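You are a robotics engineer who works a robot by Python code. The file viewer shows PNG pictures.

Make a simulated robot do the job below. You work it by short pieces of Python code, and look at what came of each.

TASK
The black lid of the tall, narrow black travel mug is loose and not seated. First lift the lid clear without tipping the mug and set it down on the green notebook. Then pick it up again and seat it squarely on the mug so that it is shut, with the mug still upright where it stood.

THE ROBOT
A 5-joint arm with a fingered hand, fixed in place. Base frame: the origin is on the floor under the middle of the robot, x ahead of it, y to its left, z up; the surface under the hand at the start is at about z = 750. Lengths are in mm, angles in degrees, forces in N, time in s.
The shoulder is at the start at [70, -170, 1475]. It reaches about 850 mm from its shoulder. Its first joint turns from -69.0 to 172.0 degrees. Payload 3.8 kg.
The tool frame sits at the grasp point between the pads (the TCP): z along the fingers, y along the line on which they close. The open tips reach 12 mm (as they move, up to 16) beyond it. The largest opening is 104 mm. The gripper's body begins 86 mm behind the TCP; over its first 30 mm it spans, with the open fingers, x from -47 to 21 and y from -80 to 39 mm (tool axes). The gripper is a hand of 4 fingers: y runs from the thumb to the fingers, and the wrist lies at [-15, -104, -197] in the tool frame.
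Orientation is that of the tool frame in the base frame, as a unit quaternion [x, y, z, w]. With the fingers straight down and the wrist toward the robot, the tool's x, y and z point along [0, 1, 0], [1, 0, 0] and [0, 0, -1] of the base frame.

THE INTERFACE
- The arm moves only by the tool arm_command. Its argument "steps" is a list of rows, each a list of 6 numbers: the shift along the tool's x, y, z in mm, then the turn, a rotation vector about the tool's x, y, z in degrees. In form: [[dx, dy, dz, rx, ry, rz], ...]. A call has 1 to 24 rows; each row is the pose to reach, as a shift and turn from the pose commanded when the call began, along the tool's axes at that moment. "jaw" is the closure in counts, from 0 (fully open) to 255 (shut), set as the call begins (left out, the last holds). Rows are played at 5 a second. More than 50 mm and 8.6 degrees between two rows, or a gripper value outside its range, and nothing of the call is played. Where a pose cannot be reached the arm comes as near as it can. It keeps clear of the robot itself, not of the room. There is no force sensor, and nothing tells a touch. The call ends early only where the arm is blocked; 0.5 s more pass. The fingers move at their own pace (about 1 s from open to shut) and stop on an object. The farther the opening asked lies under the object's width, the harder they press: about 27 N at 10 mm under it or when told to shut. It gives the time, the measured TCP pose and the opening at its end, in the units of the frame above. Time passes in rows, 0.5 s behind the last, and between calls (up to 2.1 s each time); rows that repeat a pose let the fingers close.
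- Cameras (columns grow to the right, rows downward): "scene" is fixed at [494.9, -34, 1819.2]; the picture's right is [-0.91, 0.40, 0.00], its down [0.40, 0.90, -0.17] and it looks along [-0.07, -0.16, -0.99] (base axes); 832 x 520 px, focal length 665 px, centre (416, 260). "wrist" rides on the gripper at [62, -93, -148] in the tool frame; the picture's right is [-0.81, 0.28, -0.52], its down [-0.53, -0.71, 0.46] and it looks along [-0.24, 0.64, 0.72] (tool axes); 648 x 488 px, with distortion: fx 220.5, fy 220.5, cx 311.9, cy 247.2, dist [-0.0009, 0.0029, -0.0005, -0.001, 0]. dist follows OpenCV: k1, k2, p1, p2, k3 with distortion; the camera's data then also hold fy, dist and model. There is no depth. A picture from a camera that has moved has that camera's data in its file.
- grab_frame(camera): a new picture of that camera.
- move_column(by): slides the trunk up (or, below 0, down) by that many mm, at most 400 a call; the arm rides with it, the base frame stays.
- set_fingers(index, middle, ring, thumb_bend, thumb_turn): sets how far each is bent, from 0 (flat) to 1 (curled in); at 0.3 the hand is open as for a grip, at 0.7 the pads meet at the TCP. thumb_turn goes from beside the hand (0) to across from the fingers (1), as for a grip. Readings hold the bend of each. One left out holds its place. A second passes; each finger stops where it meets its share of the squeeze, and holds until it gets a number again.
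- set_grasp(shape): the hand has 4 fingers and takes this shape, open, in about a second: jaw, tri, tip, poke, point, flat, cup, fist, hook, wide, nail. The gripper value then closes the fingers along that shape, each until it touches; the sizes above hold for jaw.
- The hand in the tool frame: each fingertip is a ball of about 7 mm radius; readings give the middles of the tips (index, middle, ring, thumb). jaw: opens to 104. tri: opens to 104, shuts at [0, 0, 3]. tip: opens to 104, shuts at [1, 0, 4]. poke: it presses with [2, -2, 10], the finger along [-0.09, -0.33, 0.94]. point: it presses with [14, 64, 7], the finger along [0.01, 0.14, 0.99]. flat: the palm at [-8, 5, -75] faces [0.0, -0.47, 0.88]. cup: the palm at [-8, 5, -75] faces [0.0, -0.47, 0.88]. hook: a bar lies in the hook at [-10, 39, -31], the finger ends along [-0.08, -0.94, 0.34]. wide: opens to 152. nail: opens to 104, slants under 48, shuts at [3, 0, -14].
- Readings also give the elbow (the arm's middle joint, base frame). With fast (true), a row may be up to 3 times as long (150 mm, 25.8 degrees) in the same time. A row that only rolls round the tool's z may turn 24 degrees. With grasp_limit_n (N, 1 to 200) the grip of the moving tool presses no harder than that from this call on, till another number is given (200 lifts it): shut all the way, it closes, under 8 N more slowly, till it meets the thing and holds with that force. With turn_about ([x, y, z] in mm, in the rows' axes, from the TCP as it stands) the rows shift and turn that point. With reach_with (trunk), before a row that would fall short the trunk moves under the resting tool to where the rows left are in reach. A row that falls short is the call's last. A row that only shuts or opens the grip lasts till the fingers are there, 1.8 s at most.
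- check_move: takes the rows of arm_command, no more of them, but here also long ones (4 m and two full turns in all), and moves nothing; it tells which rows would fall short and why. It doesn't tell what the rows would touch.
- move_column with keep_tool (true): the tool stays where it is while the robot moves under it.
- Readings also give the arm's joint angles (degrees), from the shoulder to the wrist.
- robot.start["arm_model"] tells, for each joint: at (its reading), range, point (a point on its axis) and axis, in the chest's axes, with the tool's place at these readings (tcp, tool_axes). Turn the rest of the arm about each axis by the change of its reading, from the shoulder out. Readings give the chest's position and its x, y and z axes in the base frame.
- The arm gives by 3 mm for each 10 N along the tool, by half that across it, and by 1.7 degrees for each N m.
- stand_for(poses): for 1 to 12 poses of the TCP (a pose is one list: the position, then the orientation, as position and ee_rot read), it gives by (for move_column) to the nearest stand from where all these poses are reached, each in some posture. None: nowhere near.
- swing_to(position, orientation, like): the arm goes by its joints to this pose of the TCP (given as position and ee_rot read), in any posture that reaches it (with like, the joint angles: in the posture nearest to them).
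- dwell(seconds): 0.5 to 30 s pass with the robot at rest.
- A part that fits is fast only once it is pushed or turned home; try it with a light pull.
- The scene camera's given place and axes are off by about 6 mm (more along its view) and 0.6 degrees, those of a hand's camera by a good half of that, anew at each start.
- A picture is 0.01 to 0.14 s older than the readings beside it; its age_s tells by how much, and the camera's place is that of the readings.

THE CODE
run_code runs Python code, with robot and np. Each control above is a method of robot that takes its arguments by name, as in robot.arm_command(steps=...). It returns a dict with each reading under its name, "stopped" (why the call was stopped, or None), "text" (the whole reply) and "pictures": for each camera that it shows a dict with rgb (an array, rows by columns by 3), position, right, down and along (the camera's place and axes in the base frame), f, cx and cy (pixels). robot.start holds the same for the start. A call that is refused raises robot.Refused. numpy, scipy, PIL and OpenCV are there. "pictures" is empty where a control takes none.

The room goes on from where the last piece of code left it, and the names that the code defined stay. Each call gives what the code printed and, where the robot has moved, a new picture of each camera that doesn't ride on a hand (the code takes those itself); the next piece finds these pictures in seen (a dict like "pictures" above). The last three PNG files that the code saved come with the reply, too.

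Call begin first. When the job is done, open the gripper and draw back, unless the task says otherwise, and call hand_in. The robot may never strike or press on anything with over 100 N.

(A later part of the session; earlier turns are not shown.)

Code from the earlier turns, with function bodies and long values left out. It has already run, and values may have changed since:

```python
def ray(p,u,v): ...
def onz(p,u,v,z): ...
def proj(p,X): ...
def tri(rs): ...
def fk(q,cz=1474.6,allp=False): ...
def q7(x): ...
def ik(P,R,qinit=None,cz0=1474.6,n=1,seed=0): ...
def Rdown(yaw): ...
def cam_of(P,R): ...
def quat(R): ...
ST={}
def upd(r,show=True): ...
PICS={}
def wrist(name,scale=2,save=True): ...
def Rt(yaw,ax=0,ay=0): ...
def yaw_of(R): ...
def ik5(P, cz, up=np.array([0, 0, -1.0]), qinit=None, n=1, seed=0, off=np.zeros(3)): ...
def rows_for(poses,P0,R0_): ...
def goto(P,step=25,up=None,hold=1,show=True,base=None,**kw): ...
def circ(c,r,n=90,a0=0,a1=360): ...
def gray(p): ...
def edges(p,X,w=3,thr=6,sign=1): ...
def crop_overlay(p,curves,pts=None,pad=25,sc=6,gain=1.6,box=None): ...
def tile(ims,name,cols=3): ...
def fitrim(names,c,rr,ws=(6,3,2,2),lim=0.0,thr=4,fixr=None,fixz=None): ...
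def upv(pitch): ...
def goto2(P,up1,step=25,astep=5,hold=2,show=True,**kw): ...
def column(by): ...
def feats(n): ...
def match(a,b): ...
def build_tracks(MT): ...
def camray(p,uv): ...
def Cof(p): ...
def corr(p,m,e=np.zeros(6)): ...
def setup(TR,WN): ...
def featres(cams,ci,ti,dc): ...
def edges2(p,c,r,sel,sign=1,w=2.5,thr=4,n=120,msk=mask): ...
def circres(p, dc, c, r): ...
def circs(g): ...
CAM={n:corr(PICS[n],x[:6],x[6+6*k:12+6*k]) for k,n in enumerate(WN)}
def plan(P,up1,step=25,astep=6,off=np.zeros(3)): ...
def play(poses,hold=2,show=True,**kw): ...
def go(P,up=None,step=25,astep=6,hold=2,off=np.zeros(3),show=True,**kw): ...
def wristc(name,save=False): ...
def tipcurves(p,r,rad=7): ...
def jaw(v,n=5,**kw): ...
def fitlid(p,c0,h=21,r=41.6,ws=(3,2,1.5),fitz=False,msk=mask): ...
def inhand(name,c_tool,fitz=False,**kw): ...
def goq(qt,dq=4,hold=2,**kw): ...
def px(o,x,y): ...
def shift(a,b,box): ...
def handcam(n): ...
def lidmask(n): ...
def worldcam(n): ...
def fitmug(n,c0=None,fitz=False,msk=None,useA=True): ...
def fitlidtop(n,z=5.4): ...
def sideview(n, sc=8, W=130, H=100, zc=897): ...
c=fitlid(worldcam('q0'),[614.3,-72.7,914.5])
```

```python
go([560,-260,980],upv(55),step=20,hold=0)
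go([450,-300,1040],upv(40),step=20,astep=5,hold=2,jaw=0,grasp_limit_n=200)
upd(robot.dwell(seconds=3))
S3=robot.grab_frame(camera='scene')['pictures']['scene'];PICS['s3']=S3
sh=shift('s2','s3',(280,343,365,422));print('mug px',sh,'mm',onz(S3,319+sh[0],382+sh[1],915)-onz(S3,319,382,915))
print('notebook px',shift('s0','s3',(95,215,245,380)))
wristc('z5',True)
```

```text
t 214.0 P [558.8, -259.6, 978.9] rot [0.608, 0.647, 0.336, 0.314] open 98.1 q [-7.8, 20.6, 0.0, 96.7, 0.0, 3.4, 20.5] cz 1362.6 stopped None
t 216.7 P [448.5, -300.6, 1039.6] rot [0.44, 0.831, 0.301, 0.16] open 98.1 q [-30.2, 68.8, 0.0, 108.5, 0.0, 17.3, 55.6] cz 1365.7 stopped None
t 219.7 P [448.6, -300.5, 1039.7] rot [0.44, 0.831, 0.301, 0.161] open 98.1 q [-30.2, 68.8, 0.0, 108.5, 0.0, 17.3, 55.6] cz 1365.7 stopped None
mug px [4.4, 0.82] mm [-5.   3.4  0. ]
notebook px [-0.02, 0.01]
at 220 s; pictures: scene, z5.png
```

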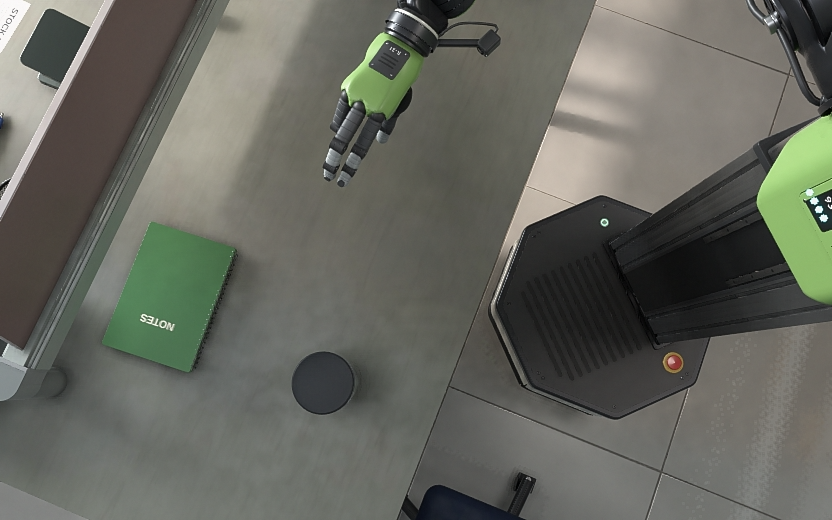

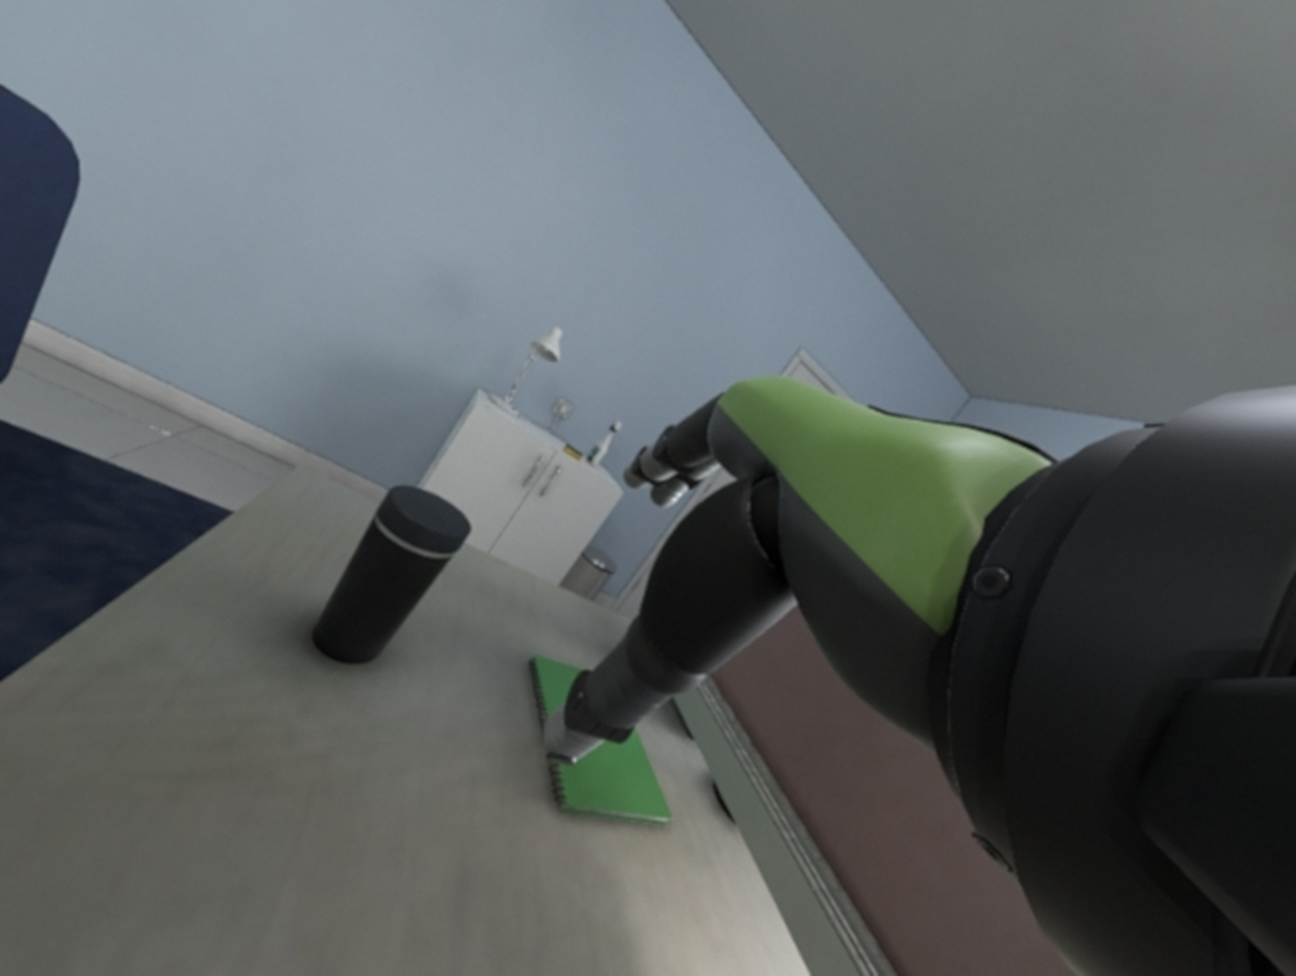

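Request:
hand_in()

```text
Handed in.
```

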